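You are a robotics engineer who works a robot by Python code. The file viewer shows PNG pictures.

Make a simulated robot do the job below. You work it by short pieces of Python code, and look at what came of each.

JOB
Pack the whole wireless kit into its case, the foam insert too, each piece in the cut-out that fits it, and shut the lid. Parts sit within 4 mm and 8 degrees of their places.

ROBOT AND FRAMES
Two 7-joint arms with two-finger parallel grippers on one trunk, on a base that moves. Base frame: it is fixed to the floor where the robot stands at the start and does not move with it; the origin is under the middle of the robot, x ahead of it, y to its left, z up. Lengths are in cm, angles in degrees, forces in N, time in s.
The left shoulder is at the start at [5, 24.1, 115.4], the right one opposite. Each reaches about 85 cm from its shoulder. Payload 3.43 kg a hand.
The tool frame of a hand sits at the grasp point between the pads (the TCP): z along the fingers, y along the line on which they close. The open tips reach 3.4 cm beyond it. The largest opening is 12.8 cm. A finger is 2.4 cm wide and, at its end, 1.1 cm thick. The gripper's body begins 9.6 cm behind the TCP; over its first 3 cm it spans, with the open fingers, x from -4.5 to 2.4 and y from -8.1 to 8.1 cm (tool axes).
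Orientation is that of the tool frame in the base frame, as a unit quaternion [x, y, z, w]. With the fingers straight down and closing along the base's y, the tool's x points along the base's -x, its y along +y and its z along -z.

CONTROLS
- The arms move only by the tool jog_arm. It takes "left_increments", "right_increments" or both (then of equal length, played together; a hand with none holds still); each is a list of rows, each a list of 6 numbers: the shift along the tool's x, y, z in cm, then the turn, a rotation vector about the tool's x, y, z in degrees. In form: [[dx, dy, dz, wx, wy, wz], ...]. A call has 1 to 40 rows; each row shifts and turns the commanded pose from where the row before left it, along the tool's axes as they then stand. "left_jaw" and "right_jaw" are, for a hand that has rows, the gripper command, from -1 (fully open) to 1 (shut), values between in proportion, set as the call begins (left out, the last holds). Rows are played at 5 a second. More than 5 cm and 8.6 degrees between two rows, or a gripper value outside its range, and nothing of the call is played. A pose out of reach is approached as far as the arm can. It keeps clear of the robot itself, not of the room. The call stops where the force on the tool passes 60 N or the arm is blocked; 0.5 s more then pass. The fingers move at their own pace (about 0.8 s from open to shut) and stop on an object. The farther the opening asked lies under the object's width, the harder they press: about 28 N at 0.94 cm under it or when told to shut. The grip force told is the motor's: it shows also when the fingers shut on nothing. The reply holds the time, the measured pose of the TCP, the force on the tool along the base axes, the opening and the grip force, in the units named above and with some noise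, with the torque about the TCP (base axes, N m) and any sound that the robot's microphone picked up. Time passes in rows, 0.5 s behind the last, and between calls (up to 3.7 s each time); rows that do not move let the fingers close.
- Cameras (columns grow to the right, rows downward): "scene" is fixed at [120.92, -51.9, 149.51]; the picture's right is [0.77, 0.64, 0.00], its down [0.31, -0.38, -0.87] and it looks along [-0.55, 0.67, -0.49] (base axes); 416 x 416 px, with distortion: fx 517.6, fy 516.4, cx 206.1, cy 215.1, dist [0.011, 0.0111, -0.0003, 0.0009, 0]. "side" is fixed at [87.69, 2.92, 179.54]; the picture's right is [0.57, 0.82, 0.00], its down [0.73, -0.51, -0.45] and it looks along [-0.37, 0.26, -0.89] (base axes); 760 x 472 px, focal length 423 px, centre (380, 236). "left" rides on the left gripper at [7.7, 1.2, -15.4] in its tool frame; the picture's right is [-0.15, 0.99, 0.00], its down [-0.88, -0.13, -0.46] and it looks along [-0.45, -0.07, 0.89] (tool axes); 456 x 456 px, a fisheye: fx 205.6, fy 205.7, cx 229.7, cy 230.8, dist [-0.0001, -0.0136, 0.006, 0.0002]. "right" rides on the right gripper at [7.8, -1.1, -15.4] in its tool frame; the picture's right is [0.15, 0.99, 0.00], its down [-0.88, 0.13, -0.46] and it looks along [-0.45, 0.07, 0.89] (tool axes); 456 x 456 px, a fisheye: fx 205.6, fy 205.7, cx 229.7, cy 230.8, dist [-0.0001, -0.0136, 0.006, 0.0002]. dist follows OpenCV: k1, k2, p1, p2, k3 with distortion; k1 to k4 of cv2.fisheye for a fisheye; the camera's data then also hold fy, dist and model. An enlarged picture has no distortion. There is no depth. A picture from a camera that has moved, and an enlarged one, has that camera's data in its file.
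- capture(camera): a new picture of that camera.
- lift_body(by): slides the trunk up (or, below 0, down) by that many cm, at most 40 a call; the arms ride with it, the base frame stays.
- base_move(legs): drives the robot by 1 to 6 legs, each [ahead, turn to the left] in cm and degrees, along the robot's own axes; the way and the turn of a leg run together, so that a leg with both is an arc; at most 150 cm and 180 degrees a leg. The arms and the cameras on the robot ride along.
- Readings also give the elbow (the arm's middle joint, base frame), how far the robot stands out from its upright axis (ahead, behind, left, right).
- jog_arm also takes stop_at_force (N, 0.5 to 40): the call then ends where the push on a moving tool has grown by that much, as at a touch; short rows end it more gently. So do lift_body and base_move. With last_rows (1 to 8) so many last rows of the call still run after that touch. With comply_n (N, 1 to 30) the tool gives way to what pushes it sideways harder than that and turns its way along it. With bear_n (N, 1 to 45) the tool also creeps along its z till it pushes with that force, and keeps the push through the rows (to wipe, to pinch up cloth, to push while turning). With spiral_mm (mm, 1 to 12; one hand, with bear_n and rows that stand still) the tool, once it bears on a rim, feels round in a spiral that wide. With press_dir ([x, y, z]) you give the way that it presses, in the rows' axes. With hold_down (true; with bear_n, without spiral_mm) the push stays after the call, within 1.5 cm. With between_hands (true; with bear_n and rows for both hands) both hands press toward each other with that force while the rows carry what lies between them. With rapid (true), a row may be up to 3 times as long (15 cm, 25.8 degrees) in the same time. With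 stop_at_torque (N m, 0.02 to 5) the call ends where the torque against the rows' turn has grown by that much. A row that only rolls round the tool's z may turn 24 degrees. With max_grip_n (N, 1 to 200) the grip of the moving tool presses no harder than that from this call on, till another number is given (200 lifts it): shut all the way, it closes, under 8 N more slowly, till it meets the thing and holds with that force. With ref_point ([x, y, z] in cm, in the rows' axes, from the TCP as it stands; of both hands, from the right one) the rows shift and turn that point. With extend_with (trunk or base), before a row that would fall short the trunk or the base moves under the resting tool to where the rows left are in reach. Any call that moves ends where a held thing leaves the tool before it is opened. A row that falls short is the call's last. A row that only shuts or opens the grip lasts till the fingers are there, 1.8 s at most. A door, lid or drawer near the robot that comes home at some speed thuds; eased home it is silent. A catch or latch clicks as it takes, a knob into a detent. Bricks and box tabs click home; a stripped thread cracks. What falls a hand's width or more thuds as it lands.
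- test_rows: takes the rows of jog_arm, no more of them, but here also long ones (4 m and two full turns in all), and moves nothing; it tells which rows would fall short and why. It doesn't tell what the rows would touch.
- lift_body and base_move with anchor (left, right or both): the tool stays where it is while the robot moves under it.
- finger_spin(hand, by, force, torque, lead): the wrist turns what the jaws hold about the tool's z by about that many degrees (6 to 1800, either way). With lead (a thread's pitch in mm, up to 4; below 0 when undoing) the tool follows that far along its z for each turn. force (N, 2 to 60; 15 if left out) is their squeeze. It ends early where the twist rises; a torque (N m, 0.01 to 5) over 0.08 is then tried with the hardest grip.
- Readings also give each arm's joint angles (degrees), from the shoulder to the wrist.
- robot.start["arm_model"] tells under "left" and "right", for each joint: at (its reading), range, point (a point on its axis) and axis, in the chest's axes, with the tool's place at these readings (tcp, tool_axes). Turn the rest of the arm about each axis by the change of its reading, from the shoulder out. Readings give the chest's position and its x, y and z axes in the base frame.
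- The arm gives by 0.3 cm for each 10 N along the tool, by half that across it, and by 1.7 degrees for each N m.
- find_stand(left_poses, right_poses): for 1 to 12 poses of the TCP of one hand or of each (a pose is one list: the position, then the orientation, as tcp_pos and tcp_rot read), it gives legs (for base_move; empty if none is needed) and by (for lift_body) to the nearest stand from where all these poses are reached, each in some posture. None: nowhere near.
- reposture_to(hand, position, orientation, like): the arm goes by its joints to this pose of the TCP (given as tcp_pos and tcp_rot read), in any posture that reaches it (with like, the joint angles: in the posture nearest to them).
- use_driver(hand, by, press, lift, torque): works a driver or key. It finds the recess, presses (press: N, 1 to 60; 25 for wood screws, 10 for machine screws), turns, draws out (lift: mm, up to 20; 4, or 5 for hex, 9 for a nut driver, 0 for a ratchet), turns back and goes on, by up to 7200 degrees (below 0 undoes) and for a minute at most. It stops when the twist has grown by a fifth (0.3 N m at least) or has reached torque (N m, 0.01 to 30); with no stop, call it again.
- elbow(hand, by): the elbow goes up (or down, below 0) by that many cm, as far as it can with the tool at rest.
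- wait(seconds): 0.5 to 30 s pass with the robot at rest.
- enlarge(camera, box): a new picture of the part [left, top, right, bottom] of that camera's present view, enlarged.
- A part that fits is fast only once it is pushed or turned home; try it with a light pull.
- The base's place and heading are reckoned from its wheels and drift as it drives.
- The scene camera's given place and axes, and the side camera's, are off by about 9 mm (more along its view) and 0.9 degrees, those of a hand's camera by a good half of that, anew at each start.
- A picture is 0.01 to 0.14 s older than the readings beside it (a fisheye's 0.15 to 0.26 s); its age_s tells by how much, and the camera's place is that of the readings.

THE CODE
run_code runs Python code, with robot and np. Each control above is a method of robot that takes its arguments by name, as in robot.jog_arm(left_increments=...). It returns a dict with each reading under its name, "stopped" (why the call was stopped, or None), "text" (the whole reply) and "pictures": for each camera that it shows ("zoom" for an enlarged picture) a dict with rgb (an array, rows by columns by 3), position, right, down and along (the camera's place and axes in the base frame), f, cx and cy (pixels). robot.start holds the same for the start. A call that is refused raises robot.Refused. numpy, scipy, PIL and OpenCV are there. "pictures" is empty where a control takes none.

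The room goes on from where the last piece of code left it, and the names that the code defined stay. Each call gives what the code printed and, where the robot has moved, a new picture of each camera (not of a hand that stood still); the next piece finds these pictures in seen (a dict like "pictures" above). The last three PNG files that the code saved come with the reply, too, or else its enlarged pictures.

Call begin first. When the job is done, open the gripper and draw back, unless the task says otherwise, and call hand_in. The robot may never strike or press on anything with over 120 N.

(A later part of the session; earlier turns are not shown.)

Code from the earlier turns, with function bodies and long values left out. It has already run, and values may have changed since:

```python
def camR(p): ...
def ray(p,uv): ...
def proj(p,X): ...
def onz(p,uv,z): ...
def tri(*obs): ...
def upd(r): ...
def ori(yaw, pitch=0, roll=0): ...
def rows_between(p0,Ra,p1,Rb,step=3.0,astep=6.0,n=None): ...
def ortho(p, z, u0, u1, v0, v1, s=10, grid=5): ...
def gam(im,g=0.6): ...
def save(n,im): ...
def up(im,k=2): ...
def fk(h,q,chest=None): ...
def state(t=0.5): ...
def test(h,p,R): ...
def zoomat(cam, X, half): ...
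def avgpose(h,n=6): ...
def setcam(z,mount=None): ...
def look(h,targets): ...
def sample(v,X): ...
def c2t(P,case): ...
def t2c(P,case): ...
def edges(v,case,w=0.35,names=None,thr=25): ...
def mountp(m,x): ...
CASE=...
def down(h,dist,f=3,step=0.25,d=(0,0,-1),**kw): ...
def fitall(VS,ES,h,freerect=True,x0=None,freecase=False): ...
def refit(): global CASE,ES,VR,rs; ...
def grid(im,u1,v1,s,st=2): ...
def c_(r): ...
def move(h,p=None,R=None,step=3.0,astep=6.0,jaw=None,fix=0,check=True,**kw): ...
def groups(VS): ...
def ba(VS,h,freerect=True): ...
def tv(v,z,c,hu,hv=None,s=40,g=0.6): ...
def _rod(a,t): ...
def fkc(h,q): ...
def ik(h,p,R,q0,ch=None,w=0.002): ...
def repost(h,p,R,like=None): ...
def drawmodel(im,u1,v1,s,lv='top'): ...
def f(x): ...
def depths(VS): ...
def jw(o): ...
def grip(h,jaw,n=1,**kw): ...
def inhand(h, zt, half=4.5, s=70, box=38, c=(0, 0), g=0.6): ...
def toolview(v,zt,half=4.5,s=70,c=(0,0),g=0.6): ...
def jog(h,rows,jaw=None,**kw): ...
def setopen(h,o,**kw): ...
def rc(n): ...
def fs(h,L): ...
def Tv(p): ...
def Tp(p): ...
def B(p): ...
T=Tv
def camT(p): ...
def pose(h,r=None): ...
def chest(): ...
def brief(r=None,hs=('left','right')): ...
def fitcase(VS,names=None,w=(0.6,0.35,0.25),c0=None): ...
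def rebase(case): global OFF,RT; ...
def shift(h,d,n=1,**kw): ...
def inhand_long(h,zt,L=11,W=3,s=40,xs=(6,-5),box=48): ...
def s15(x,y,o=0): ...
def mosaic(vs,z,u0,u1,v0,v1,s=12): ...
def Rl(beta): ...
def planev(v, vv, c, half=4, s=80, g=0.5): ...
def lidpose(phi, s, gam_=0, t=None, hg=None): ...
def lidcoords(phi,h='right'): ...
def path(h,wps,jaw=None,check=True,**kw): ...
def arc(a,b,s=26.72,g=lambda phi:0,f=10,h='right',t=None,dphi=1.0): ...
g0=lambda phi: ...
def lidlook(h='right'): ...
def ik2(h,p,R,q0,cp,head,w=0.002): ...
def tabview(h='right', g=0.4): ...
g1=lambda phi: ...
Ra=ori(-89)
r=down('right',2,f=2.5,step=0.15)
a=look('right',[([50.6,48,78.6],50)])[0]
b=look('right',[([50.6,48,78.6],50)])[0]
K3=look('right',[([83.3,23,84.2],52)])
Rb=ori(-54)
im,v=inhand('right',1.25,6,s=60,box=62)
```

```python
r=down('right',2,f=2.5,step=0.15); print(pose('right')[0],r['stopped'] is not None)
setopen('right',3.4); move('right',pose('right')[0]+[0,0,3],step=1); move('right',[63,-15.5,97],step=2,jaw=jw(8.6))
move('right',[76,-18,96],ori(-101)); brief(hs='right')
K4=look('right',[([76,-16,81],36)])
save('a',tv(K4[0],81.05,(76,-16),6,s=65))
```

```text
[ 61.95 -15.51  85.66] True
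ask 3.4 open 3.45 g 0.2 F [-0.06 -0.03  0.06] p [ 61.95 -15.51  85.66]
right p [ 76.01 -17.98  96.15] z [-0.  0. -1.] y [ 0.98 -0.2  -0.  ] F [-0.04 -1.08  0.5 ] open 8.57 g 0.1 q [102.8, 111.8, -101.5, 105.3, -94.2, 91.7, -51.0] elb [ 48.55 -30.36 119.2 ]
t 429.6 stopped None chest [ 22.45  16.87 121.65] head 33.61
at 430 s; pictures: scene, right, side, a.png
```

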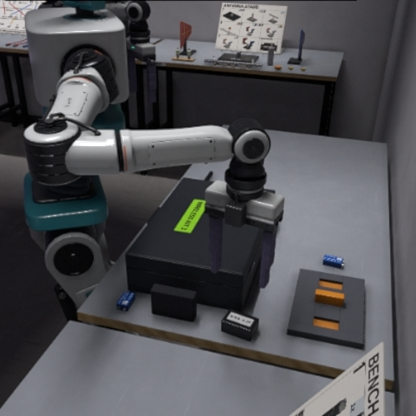

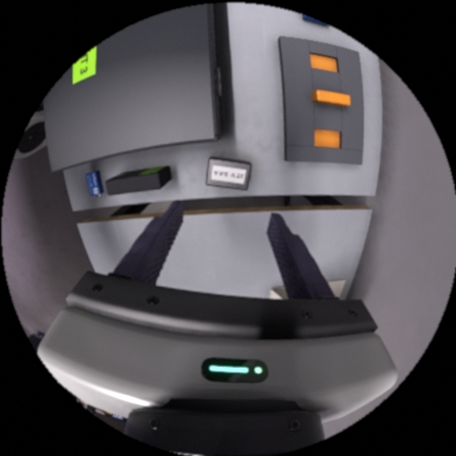

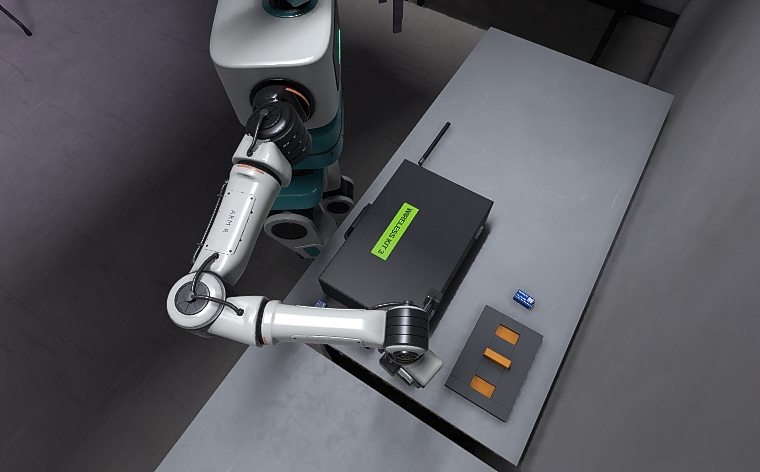

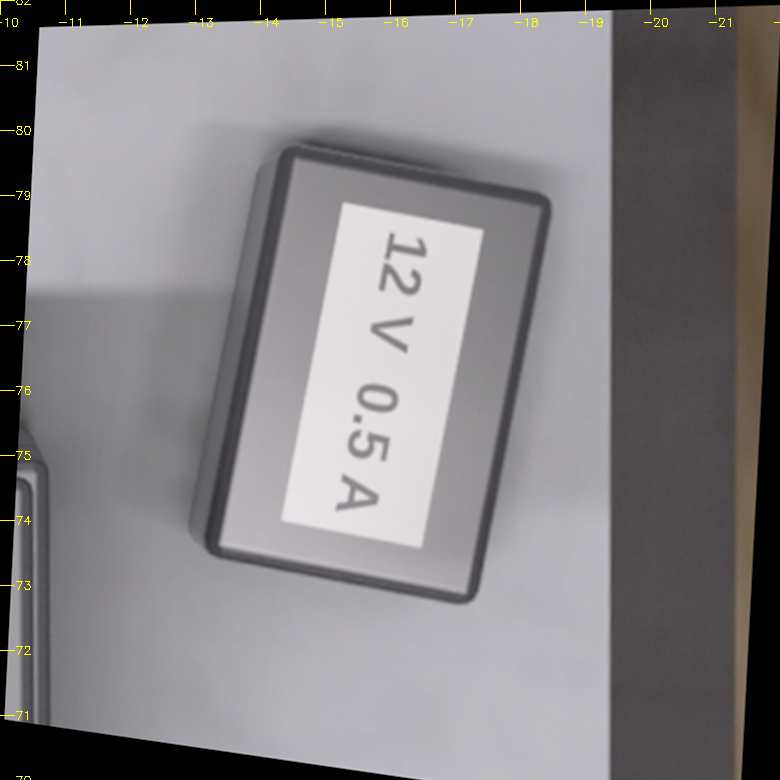

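```python
Rp=ori(-101)
move('right',[76.23,-15.87,88],Rp,jaw=jw(8.4),step=2); move('right',[76.23,-15.87,82.5],Rp,step=1,fix=1,stop_at_force=5); brief(hs='right')
for o in (7.5,6.9,6.5,6.05): setopen('right',o)
move('right',pose('right')[0]+[0,0,2],step=0.6); move('right',[76.5,-16,97],step=2); brief(hs='right')
im,v=inhand('right',1.45,5,box=50); save('a',im)
move('right',[68,12,97],ori(-50),step=2); move('right',[57.5,38,96],ori(0),step=2); move('right',[57.5,38,83.6],ori(0),step=1.5,stop_at_force=5,fix=1); brief(hs='right')
r=down('right',2,f=2.5,step=0.15); print(pose('right')[0],r['stopped'] is not None)
if r['stopped']:
    setopen('right',7.4); move('right',pose('right')[0]+[0,0,3],step=1); move('right',[58,38,97],step=2)
    move('right',[78,22,97],ori(-8),jaw=jw(6)); move('right',[93,13.3,92],ori(-8)); brief(hs='right')
    K5=look('right',[([92.3,13.3,79.6],30)])
    save('b',tv(K5[0],79.65,(92.3,13.3),5,s=75))
```

```text
right p [ 76.43 -15.75  82.56] z [ 0.  0. -1.] y [ 0.98 -0.19  0.  ] F [-0.38  0.38 -0.4 ] open 8.36 g 0.0 q [92.1, 102.3, -119.8, 100.3, -95.9, 62.8, -45.9] elb [ 53.03 -28.58 119.95]
t 434.7 stopped None chest [ 22.28  16.61 121.11] head 33.61
ask 7.5 open 7.47 g 0.1 F [ 0.04  0.   -0.05] p [ 76.42 -15.74  82.56]
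ask 6.9 open 6.87 g 0.1 F [ 0.02  0.25 -0.1 ] p [ 76.42 -15.74  82.56]
ask 6.5 open 6.58 g 3.2 F [ 0.22 -0.01 -0.18] p [ 76.42 -15.73  82.56]
ask 6.05 open 6.58 g 13.2 F [ 0.18  0.15 -0.06] p [ 76.42 -15.73  82.56]
right p [ 76.56 -15.88  96.99] z [ 0. -0. -1.] y [ 0.98 -0.19  0.  ] F [ 0.4   0.92 -1.  ] open 6.58 g 13.5 q [102.0, 109.1, -100.0, 106.8, -93.7, 92.3, -47.2] elb [ 49.81 -29.77 119.46]
t 442.7 stopped None chest [ 22.42  16.83 121.58] head 33.61
right p [57.54 38.05 83.61] z [-0. -0. -1.] y [ 0.  1. -0.] F [ 0.09 -0.8  -0.2 ] open 6.58 g 13.1 q [82.6, 13.7, -107.4, 93.3, -98.5, 71.6, -64.2] elb [ 68.24  11.51 117.27]
t 455.7 stopped None chest [ 22.38  16.74 121.55] head 33.61
[57.46 38.05 82.61] True
ask 7.4 open 7.37 g 0.1 F [ 0.09  0.04 -0.06] p [57.47 38.05 82.61]
right p [92.96 13.26 91.98] z [-0.01  0.   -1.  ] y [0.14 0.99 0.  ] F [-0.11  0.49  0.3 ] open 5.94 g 0.0 q [87.6, 47.6, -98.8, 58.4, -85.4, 80.3, -127.9] elb [ 70.55  -6.12 120.71]
t 466.1 stopped None chest [ 22.39  16.77 121.73] head 33.61
at 467 s; pictures: scene, right, side, a.png, b.png
```

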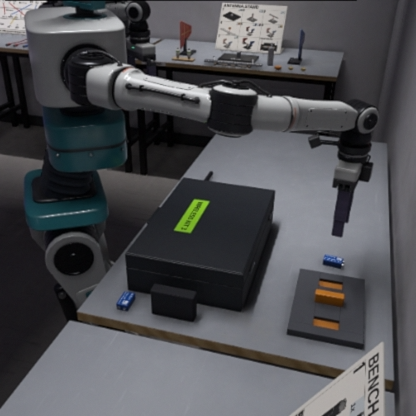

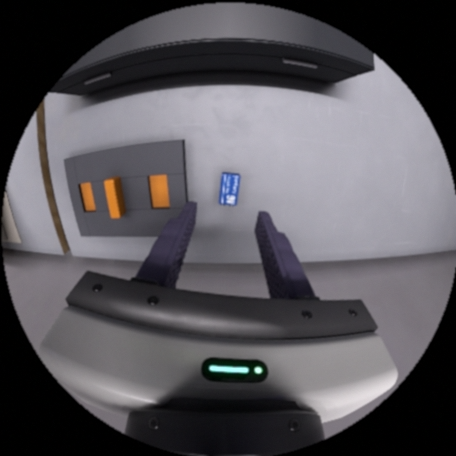

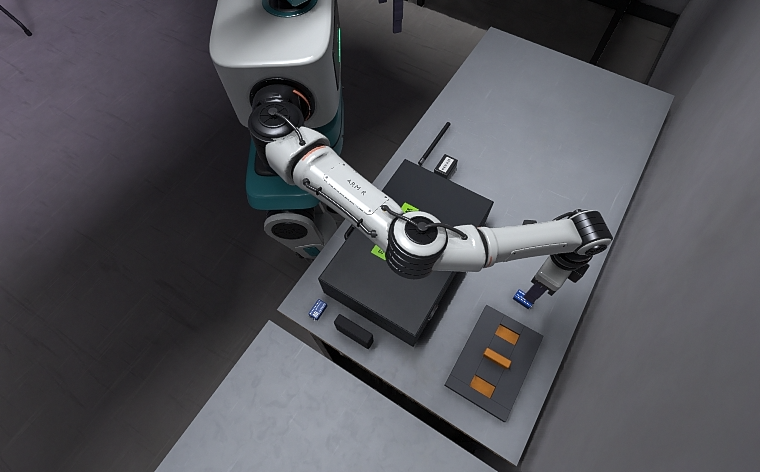

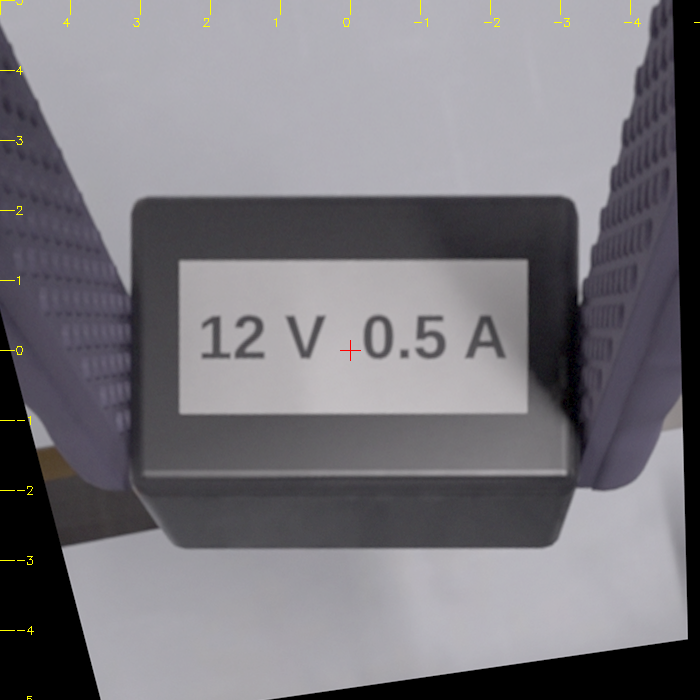

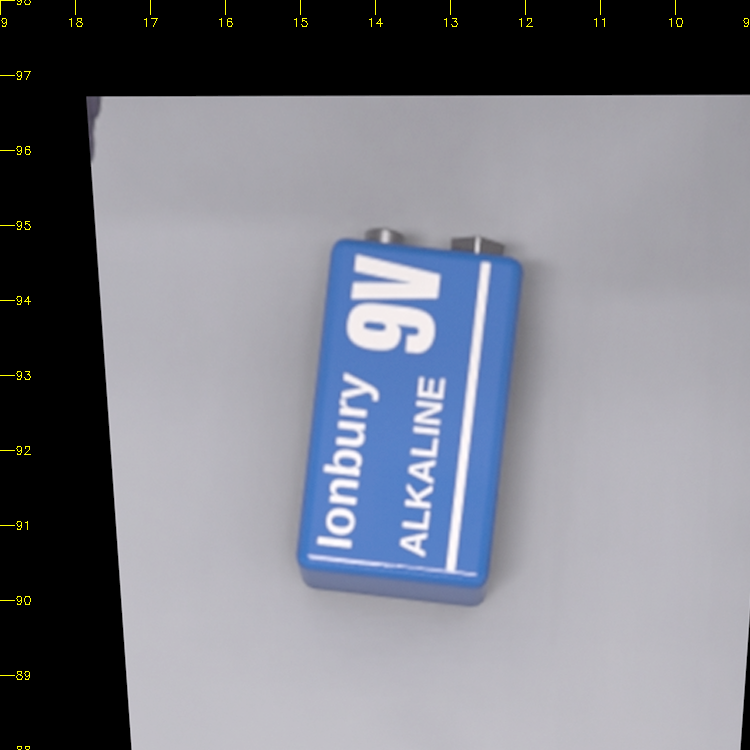

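```python
Rp=ori(-6.6)
move('right',[92.6,13.52,85],Rp,jaw=jw(4.4),step=2); move('right',[92.6,13.52,81.85],Rp,step=1,fix=1,stop_at_force=5); brief(hs='right')
for o in (3.5,2.95,2.55,2.15): setopen('right',o)
move('right',pose('right')[0]+[0,0,2],step=0.6); move('right',[91,14,96],step=2); brief(hs='right')
im,v=inhand('right',2.2,4,s=80,box=36); save('a',im)
move('right',[74,34,96],ori(0),step=2); move('right',[57.5,48.5,93],ori(0),step=2); move('right',[57.5,48.5,82.9],ori(0),step=1.5,stop_at_force=5,fix=1); brief(hs='right')
r=down('right',2,f=2.5,step=0.15); print(pose('right')[0],r['stopped'] is not None)
if r['stopped']:
    setopen('right',3.4); move('right',pose('right')[0]+[0,0,3],step=1); move('right',[58,47,97],step=2)
    move('right',[76,20,98],ori(-20),jaw=-1); move('right',[93,-8,97],ori(-90)); brief(hs='right')
    K6=look('right',[([92.7,2,79.5],56),([92.7,-9,79.5],50)])
    move('right',[94,-3.6,97],ori(0)); brief(hs='right')
    K7=look('right',[([92.7,2,79.5],52),([92.7,-9,79.5],52)])
    save('b',np.vstack([grid(gam(mosaic(K,79.4,84,102,-16,9,s=36),0.6),102,9,36,1) for K in (K6,K7)]))
```

```text
right p [92.67 13.47 81.81] z [ 0.01  0.   -1.  ] y [0.11 0.99 0.01] F [-0.11  0.49  0.2 ] open 4.35 g 0.0 q [76.5, 42.9, -98.9, 51.0, -86.3, 69.3, -131.7] elb [ 70.27  -4.08 115.81]
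t 470.0 stopped None chest [ 22.39  16.77 121.73] head 33.61
ask 3.5 open 3.44 g 0.1 F [ 0.26 -0.1   0.29] p [92.67 13.47 81.8 ]
ask 2.95 open 2.97 g 0.1 F [-0.21  0.03  0.06] p [92.67 13.47 81.8 ]
ask 2.55 open 2.6 g 2.8 F [0.03 0.09 0.2 ] p [92.66 13.46 81.8 ]
ask 2.15 open 2.54 g 12.8 F [-0.18 -0.06  0.09] p [92.66 13.46 81.8 ]
right p [91.12 14.01 95.97] z [ 0.01  0.   -1.  ] y [0.11 0.99 0.01] F [ 1.37  0.38 -0.6 ] open 2.54 g 12.7 q [92.7, 50.9, -98.8, 67.3, -85.9, 84.0, -123.8] elb [ 70.23  -7.78 122.65]
t 478.1 stopped None chest [ 22.31  16.73 121.65] head 33.61
right p [57.43 48.54 82.89] z [ 0.   -0.01 -1.  ] y [ 0.    1.   -0.01] F [ 0.45  0.02 -0.5 ] open 2.54 g 12.4 q [79.4, -5.9, -105.4, 61.8, -92.8, 72.9, -76.5] elb [ 61.74  20.61 115.23]
t 489.6 stopped None chest [ 22.34  16.79 121.71] head 33.61
[57.59 48.46 81.84] True
ask 3.4 open 3.48 g 0.0 F [-0.03 -0.1   0.16] p [57.6  48.45 81.84]
right p [93.04 -7.93 97.15] z [-0. -0. -1.] y [ 1.  0. -0.] F [-0.31  0.03 -0.5 ] open 12.8 g 0.0 q [96.6, 72.9, -101.4, 64.4, -86.0, 86.5, -65.2] elb [ 65.26 -18.47 122.41]
t 501.4 stopped None chest [ 22.35  16.87 121.69] head 33.61
right p [93.94 -3.64 97.1 ] z [ 0.  0. -1.] y [0. 1. 0.] F [-0.57 -0.3   0.7 ] open 12.8 g 0.2 q [93.4, 67.8, -97.4, 63.2, -87.0, 86.6, -150.9] elb [ 66.58 -16.17 122.36]
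t 505.3 stopped None chest [ 22.35  16.85 121.74] head 33.61
at 506 s; pictures: scene, right, side, a.png, b.png
```

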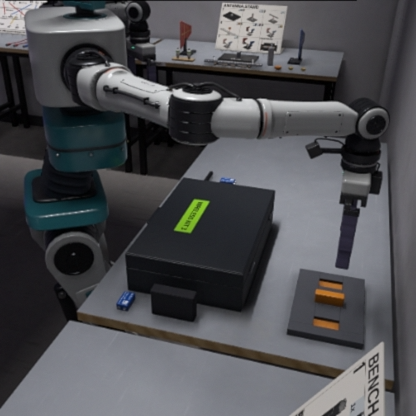

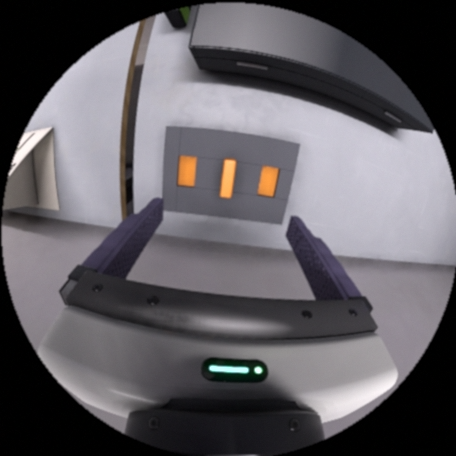

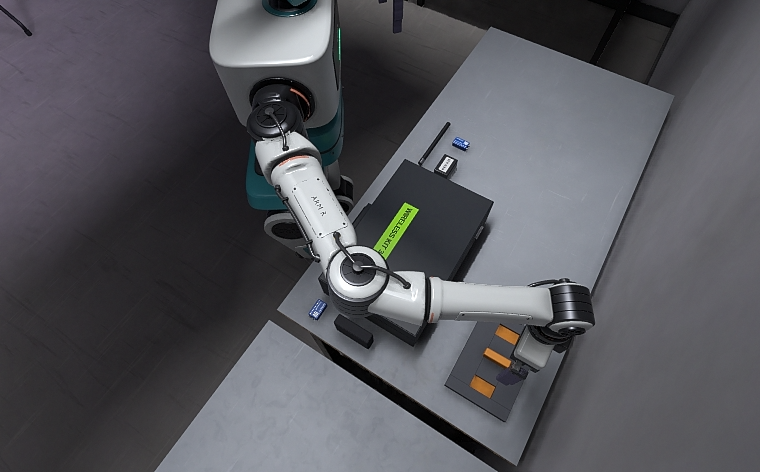

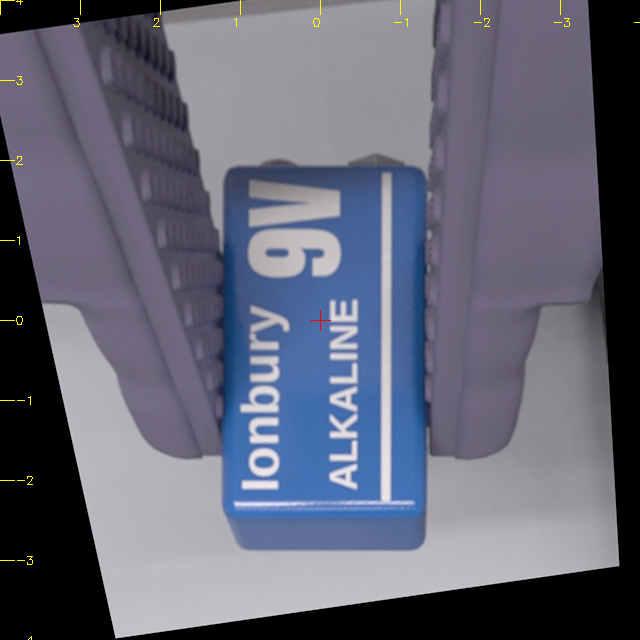

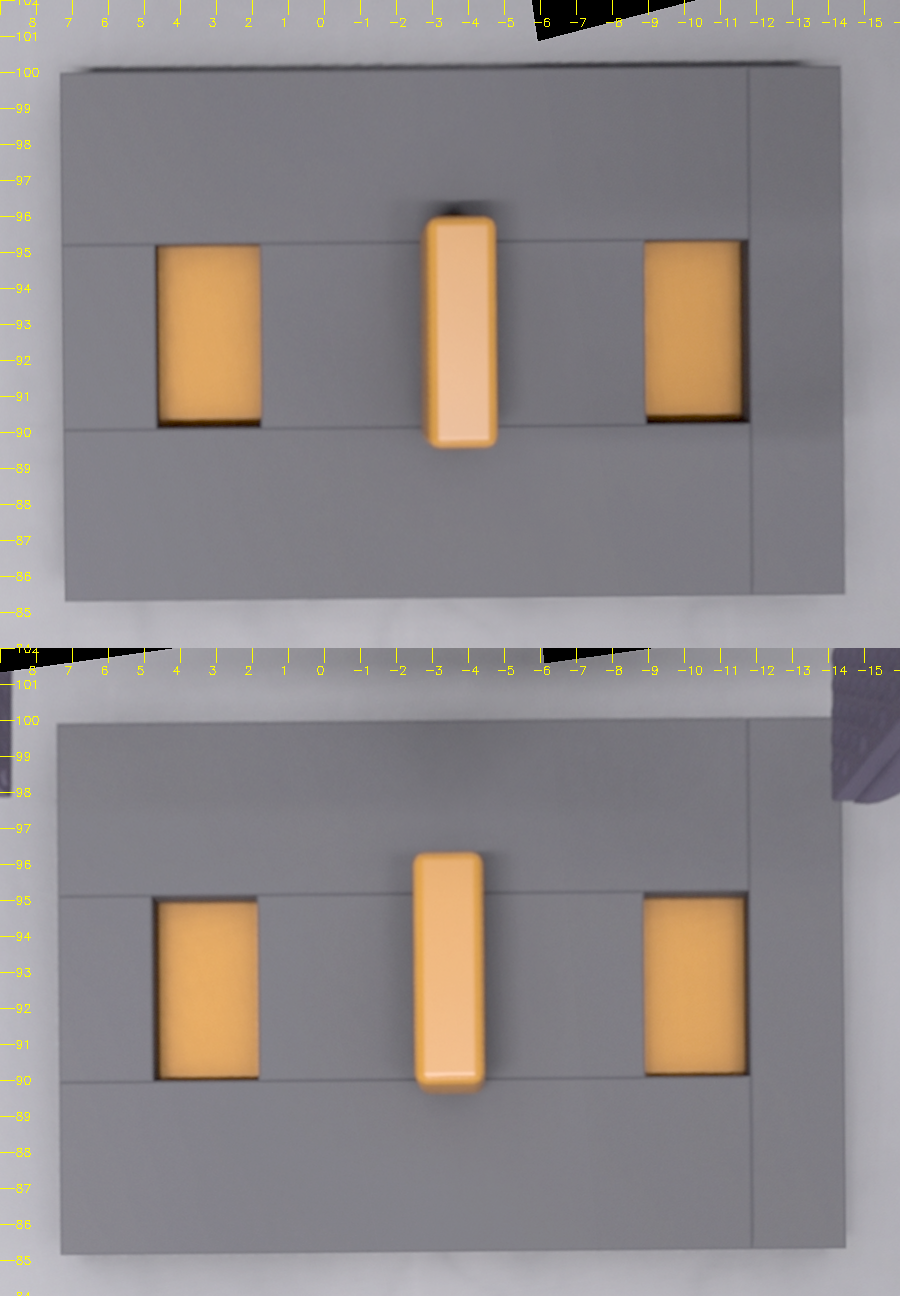

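```python
Rp=ori(0.45)
move('right',[92.7,-3.58,88],Rp,jaw=jw(4.0),step=2); move('right',[92.7,-3.58,83.6],Rp,step=1,fix=1,stop_at_force=5)
r=down('right',1.3,f=2.5,step=0.12); print(pose('right')[0],r['stopped'] is not None); shift('right',[0,0,0.25])
for o in (2.8,2.2,1.8,1.2): setopen('right',o)
move('right',pose('right')[0]+[0,0,2],step=0.5); setopen('right',1.2); move('right',[91,-3,97],step=1.5); brief(hs='right')
zc=zoomat('scene',pose('right')[0]+[0,0,-3],60); save('a',up(gam(zc['rgb'])))
```

```text
[92.78 -3.66 82.99] True
ask 2.8 open 2.77 g 0.0 F [ 0.06 -0.22  0.09] p [92.66 -3.63 83.24]
ask 2.2 open 2.18 g 0.1 F [0.25 0.09 0.14] p [92.66 -3.63 83.24]
ask 1.8 open 1.8 g 0.1 F [0.08 0.09 0.22] p [92.67 -3.61 83.24]
ask 1.2 open 1.74 g 14.6 F [ 0.3  -0.1   0.33] p [92.68 -3.6  83.25]
ask 1.2 open 1.74 g 14.6 F [ 0.16  0.25 -0.62] p [92.72 -3.65 85.23]
right p [90.98 -2.81 97.08] z [-0.    0.01 -1.  ] y [-0.01  1.    0.01] F [-0.97  0.53 -0.1 ] open 1.74 g 14.6 q [92.4, 72.9, -95.4, 73.9, -88.2, 86.9, -145.9] elb [ 65.1  -18.74 121.82]
t 520.3 stopped None chest [ 22.42  16.75 121.86] head 33.61
at 520 s; pictures: scene, right, side, a.png
```

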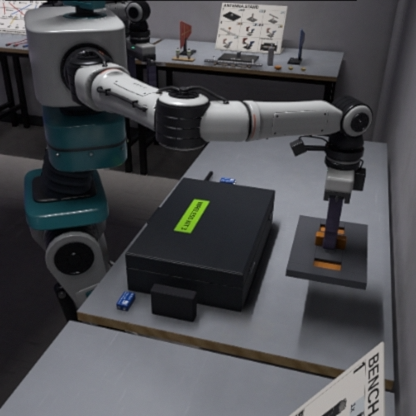

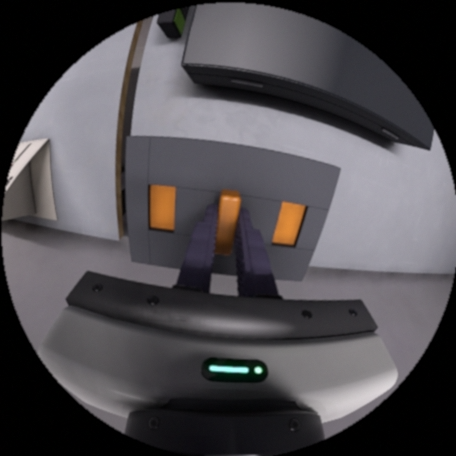

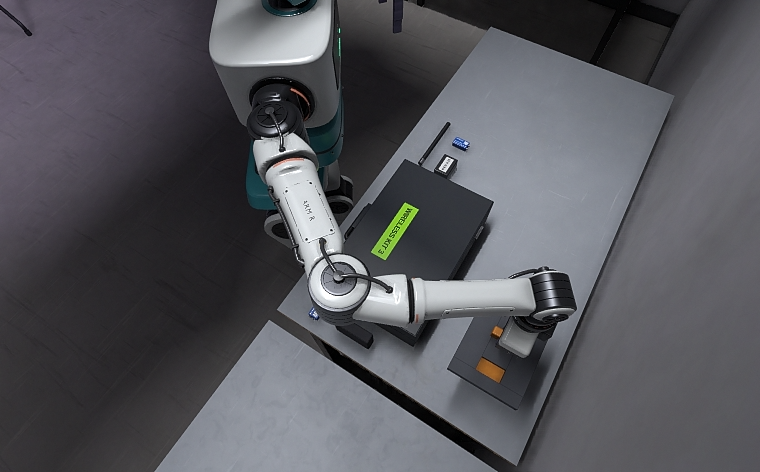

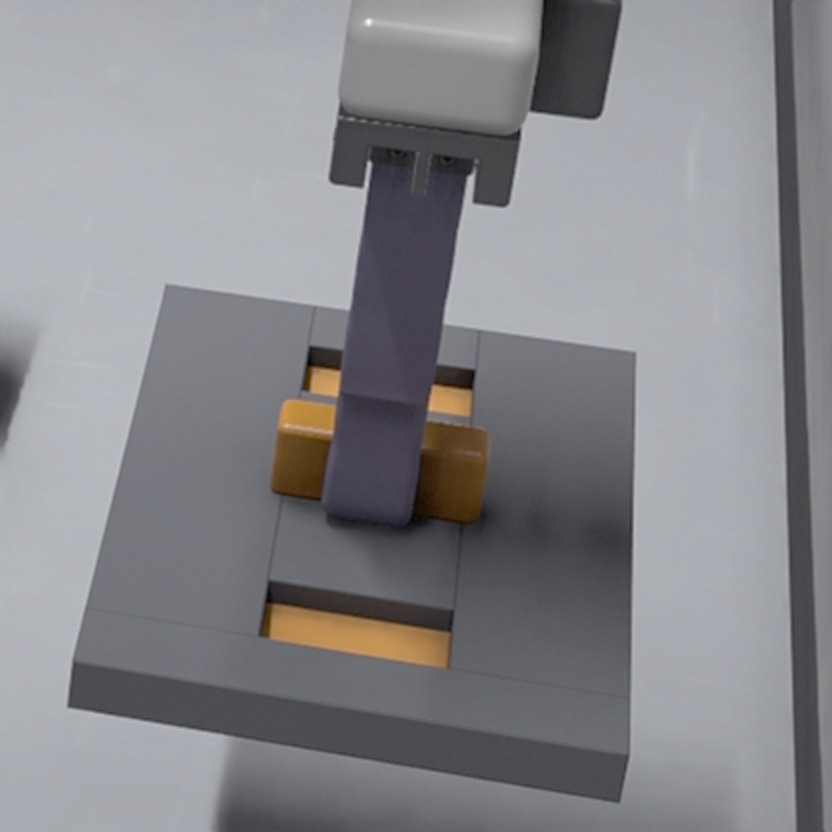

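```python
move('right',[80,24,97],ori(0),step=1.5); move('right',[70,44.5,96],ori(0),step=1.5); move('right',[70,44.5,84.4],ori(0),step=1.2,stop_at_force=4,fix=1); brief(hs='right')
r=down('right',2,f=2.5,step=0.15); print(pose('right')[0],r['stopped'] is not None)
if r['stopped']:
    setopen('right',2.7); move('right',pose('right')[0]+[0,0,3],step=1); move('right',[69,42,98],step=2)
    move('right',[63,10,103],ori(-30),jaw=jw(12.8)); move('right',[60,4,103],ori(-90)); brief(hs='right')
    K8=look('right',[([50,9,87],55),([52,26,88],40),([52,-8,88],36),([72,26,88],40)])
    save('a',grid(gam(mosaic(K8,87.95,44,78,-14,32,s=26),0.6),78,32,26,2))
```

```text
right p [69.73 44.69 84.27] z [ 0.01 -0.   -1.  ] y [-0.  1. -0.] F [-0.38  0.38  1.1 ] open 1.73 g 14.5 q [79.6, 5.5, -99.2, 57.0, -93.8, 75.7, -93.4] elb [ 65.83  15.65 115.36]
t 533.7 stopped None chest [ 22.45  16.58 121.27] head 33.61
[69.79 44.56 83.29] True
ask 2.7 open 2.76 g 0.0 F [-0.   -0.09  0.  ] p [69.79 44.56 83.29]
Traceback (most recent call last):
  File "code70", line 6, in <module>
    move('right',[63,10,103],ori(-30),jaw=jw(12.8)); move('right',[60,4,103],ori(-90)); brief(hs='right')
                                                     ~~~~^^^^^^^^^^^^^^^^^^^^^^^^^^^^^
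  File "code18", line 8, in move
    if 'every row' not in t: raise Exception(t)
                             ^^^^^^^^^^^^^^^^^^
Exception: right hand would fall short: row 6, 7, 8 (row 6: joint 4 at its end (1 is at the shoulder); short by 0.5 cm and 3.0 degrees; the last pose is in reach with the trunk moved by -5.0 cm; with extend_with the robot looks for a place from which the rows are in reach)
at 543 s; pictures: scene, right, side
```

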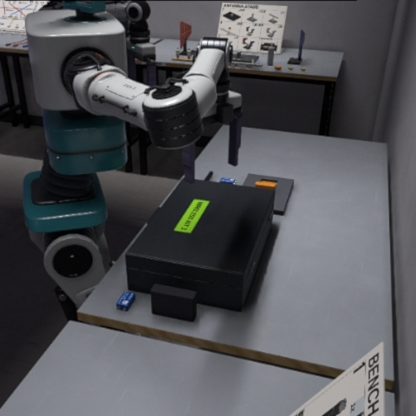

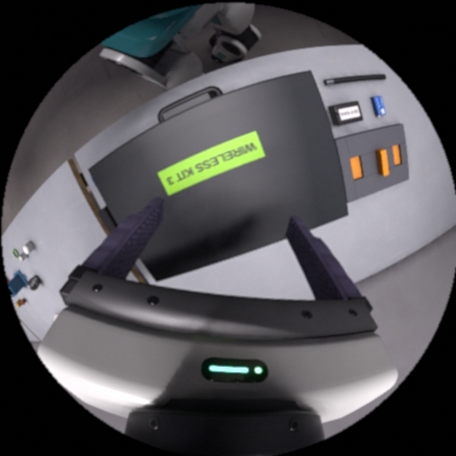

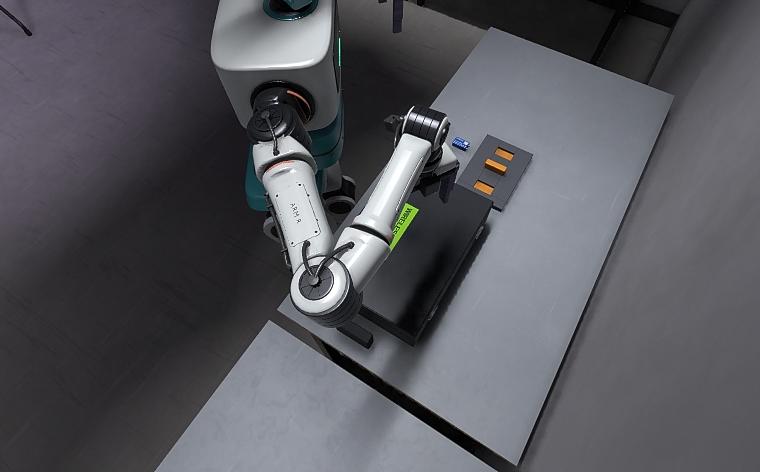

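```python
move('right',[70,8,104],ori(-60))
r=upd(robot.base_move(legs=[[0,-4],[-38,0]])); brief()
move('right',[48,4,103],ori(-90)); brief(hs='right')
K8=look('right',[([48,9,87],45),([51,26,88],40),([51,-7,88],36)])
save('a',grid(gam(mosaic(K8,87.95,44,58,-14,32,s=29),0.5),58,32,29,1))
save('b',tv(K8[0],86.65,(48,9.3),6,s=70,g=0.5))
```

```text
left p [ -6.09  44.83 101.82] z [ 0. -0. -1.] y [-0.71  0.71 -0.  ] F [-0.29  0.34  0.  ] open 12.8 g 0.0 q [88.6, 98.9, -77.8, 136.3, 98.1, -97.1, 53.0] elb [-35.8   46.84 121.63]
right p [ 36.88 -13.65 104.07] z [ 0. -0. -1.] y [0.9  0.44 0.  ] F [-0.11 -0.5   0.3 ] open 12.75 g 0.0 q [104.0, 78.4, -91.4, 124.4, -80.9, 98.5, -39.4] elb [ 28.2  -42.2  122.84]
t 547.6 stopped None chest [-10.24  -1.68 121.05] head 30.01
right p [ 48.04   3.96 103.1 ] z [-0.01 -0.   -1.  ] y [ 1.   -0.   -0.01] F [-0.01  0.22 -0.7 ] open 12.75 g 0.0 q [99.2, 40.0, -93.6, 81.5, -83.1, 93.6, -18.4] elb [ 36.76 -23.88 124.89]
t 549.5 stopped None chest [-10.21  -1.7  120.66] head 30.01
at 550 s; pictures: scene, right, left, side, a.png, b.png
```

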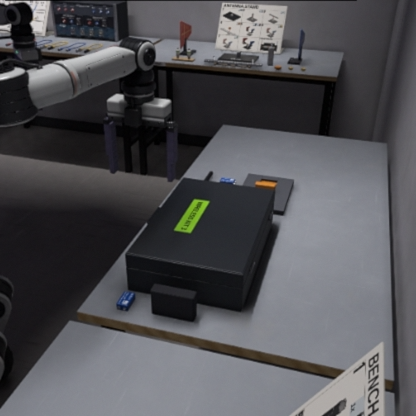

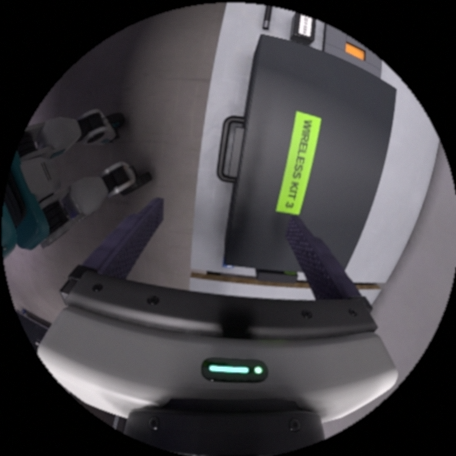

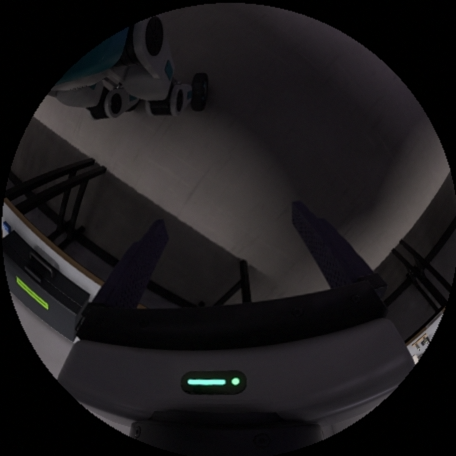

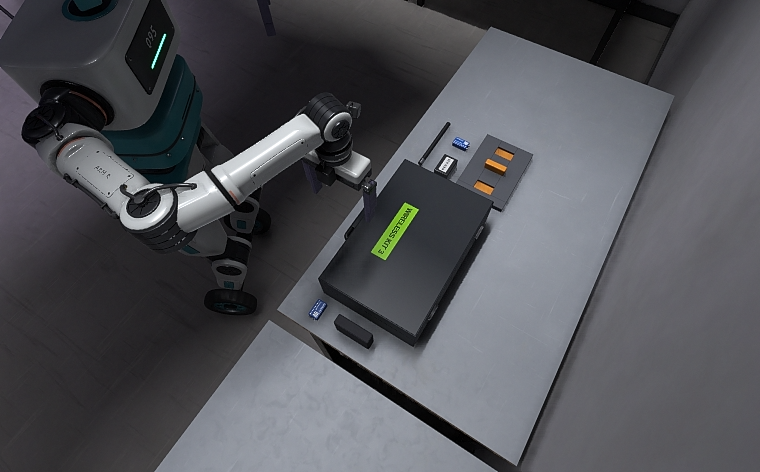

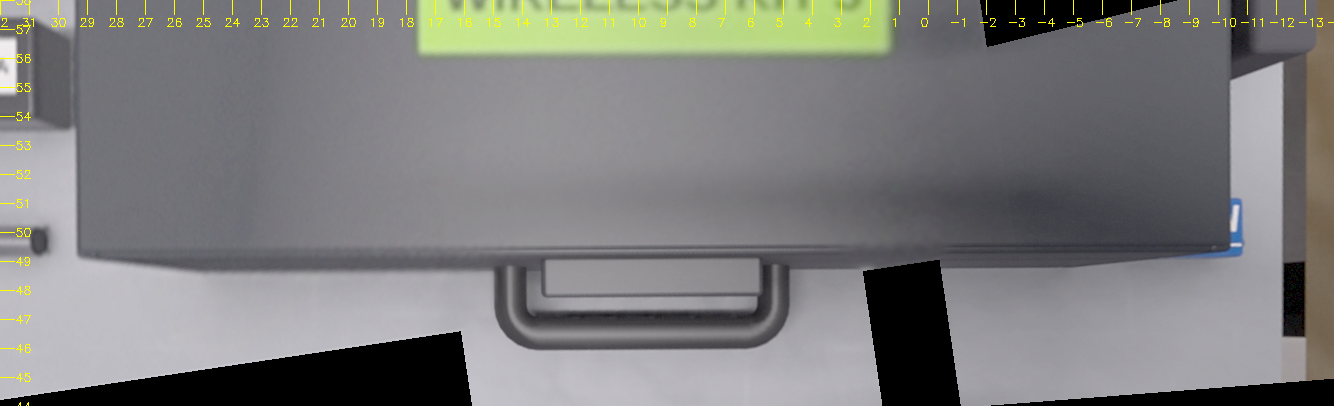

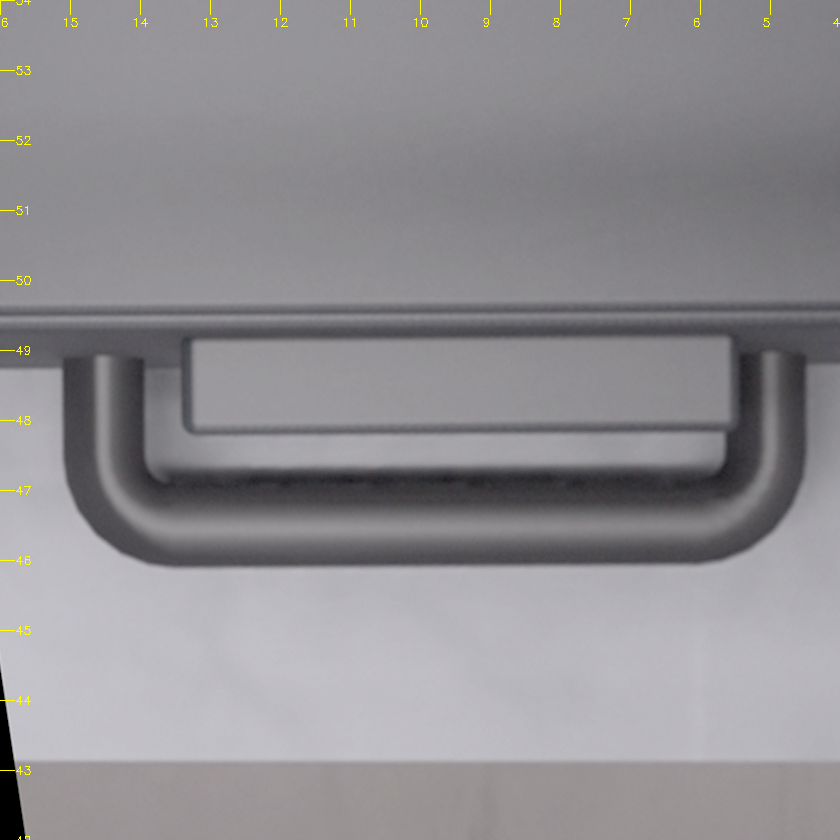

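```python
rebase(CASE+np.array([0.13,0.1,0]))
p,R=lidpose(0.3,28.7,5)
r=path('right',[([47,6,101],Rl(25)),([45,8,97],Rl(50)),([43,9.3,91],Rl(72)),(p+[-0.3,0,1.0],Rl(82))],jaw=jw(2.4)); print(r['stopped']); brief(hs='right')
move('right',p,R,step=0.6,astep=2,fix=1); brief(hs='right')
r=down('right',2.7,f=3,step=0.12,d=(1,0,0)); print(r['stopped'],np.array(lidcoords(0.3)),T(r['right_wrist_force']))
shift('right',[-0.15,0,0]); print(np.array(lidcoords(0.3)))
setopen('right',1.7); lidlook()
```

```text
None
right p [43.2   9.17 87.68] z [ 0.99 -0.   -0.13] y [ 0.13 -0.    0.99] F [0.03 0.31 0.6 ] open 2.36 g 0.0 q [79.6, 2.7, -141.1, 94.3, -158.5, 111.6, 61.1] elb [ 32.35  -5.02 113.98]
t 553.8 stopped None chest [-10.27  -1.94 121.07] head 30.01
right p [43.42  9.25 86.63] z [ 1.    0.   -0.09] y [0.09 0.01 1.  ] F [ 0.01 -0.22  0.2 ] open 2.36 g 0.0 q [77.3, 1.3, -142.9, 90.5, -159.9, 111.8, 61.4] elb [ 31.43  -5.03 112.89]
t 555.1 stopped None chest [-10.27  -1.95 121.07] head 30.01
stopped in row 20 (right hand): the force on the tool changed by as much as was asked; the commanded pose now lies on the row's line, as far along as the tool got [26.54  1.87] [ 0.96 -0.31  0.7 ]
[26.78  1.98]
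ask 1.7 open 1.69 g 0.1 F [-0.02  0.18  0.14] p [45.32  9.44 86.76]
at 562 s; pictures: scene, right, side, a.png
```

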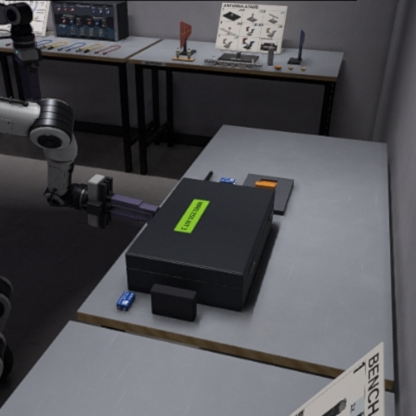

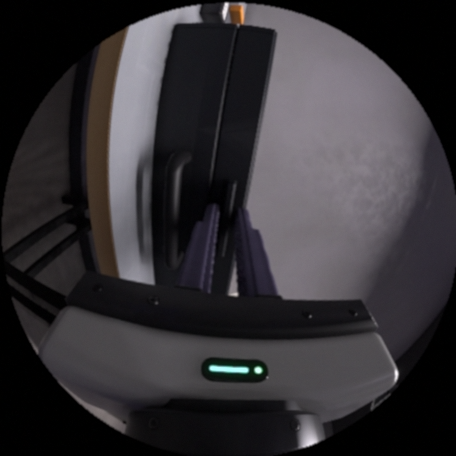

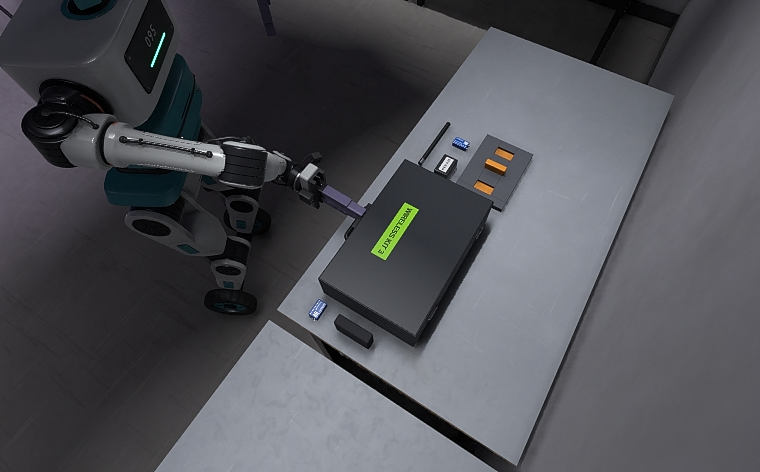

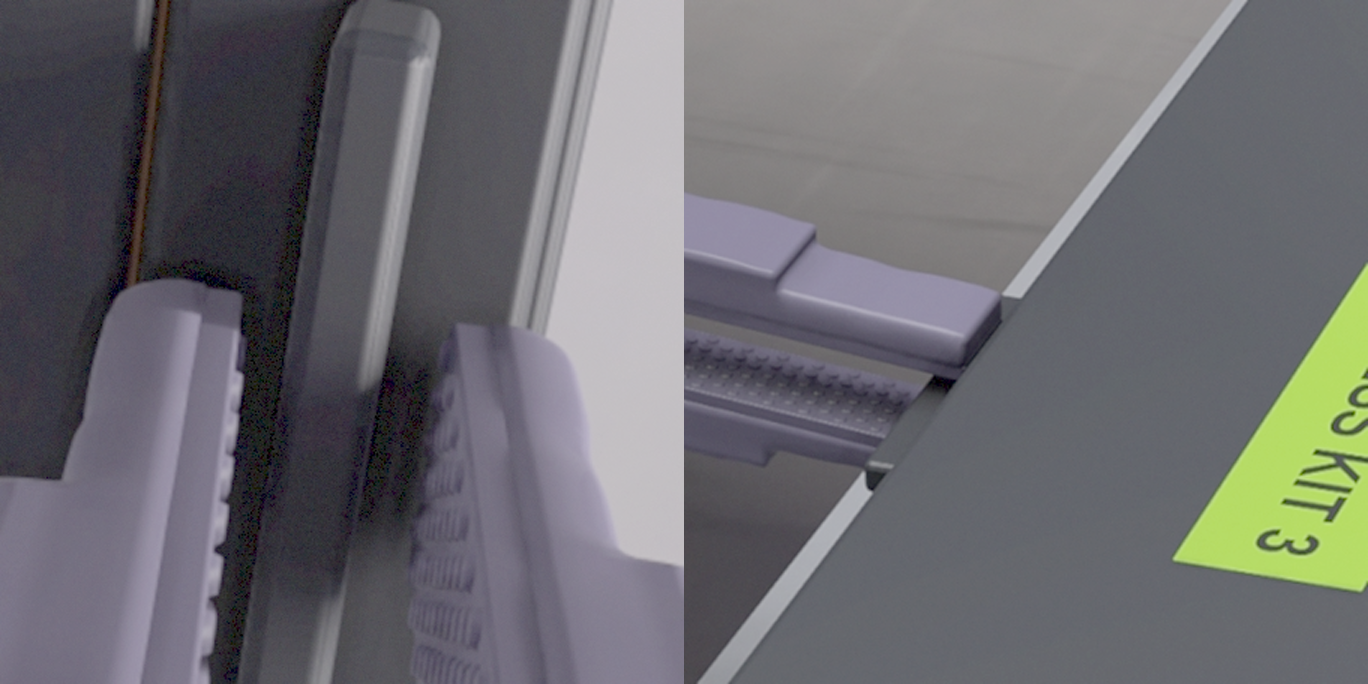

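```python
setopen('right',1.15)
g2=lambda phi:max(0,5.3-phi*0.5)
ims=[]
for a,b in [(0.3,3),(3,12),(12,30),(30,52)]:
    r=arc(a,b,s=26.75,g=g2,f=7,dphi=0.5 if b<4 else 1.0); ims.append(tabview())
    if r['stopped']: break
save('b',np.hstack(ims[-3:])); lidlook()
```

```text
ask 1.15 open 1.22 g 0.0 F [-0.12 -0.11 -0.18] p [45.32  9.44 86.76]
phi 3 s,t [26.85  1.76] F rad,tan,v [ 0.41 -3.04  0.07] None [80.7, 3.7, -142.1, 92.0, -159.3, 108.6, 60.2]
phi 12 s,t [26.57  2.13] F rad,tan,v [ 1.87 -2.86  0.6 ] None [90.1, 9.0, -138.3, 101.9, -155.9, 105.1, 56.3]
phi 30 s,t [26.67  1.88] F rad,tan,v [ 0.63 -2.28  0.93] None [107.4, 23.5, -126.4, 108.6, -138.1, 87.4, 36.1]
phi 52 s,t [26.81  1.93] F rad,tan,v [ 0.02 -0.79 -0.22] None [114.3, 29.4, -115.2, 82.4, -105.7, 74.6, -5.2]
at 580 s; pictures: scene, right, side, b.png, a.png
```

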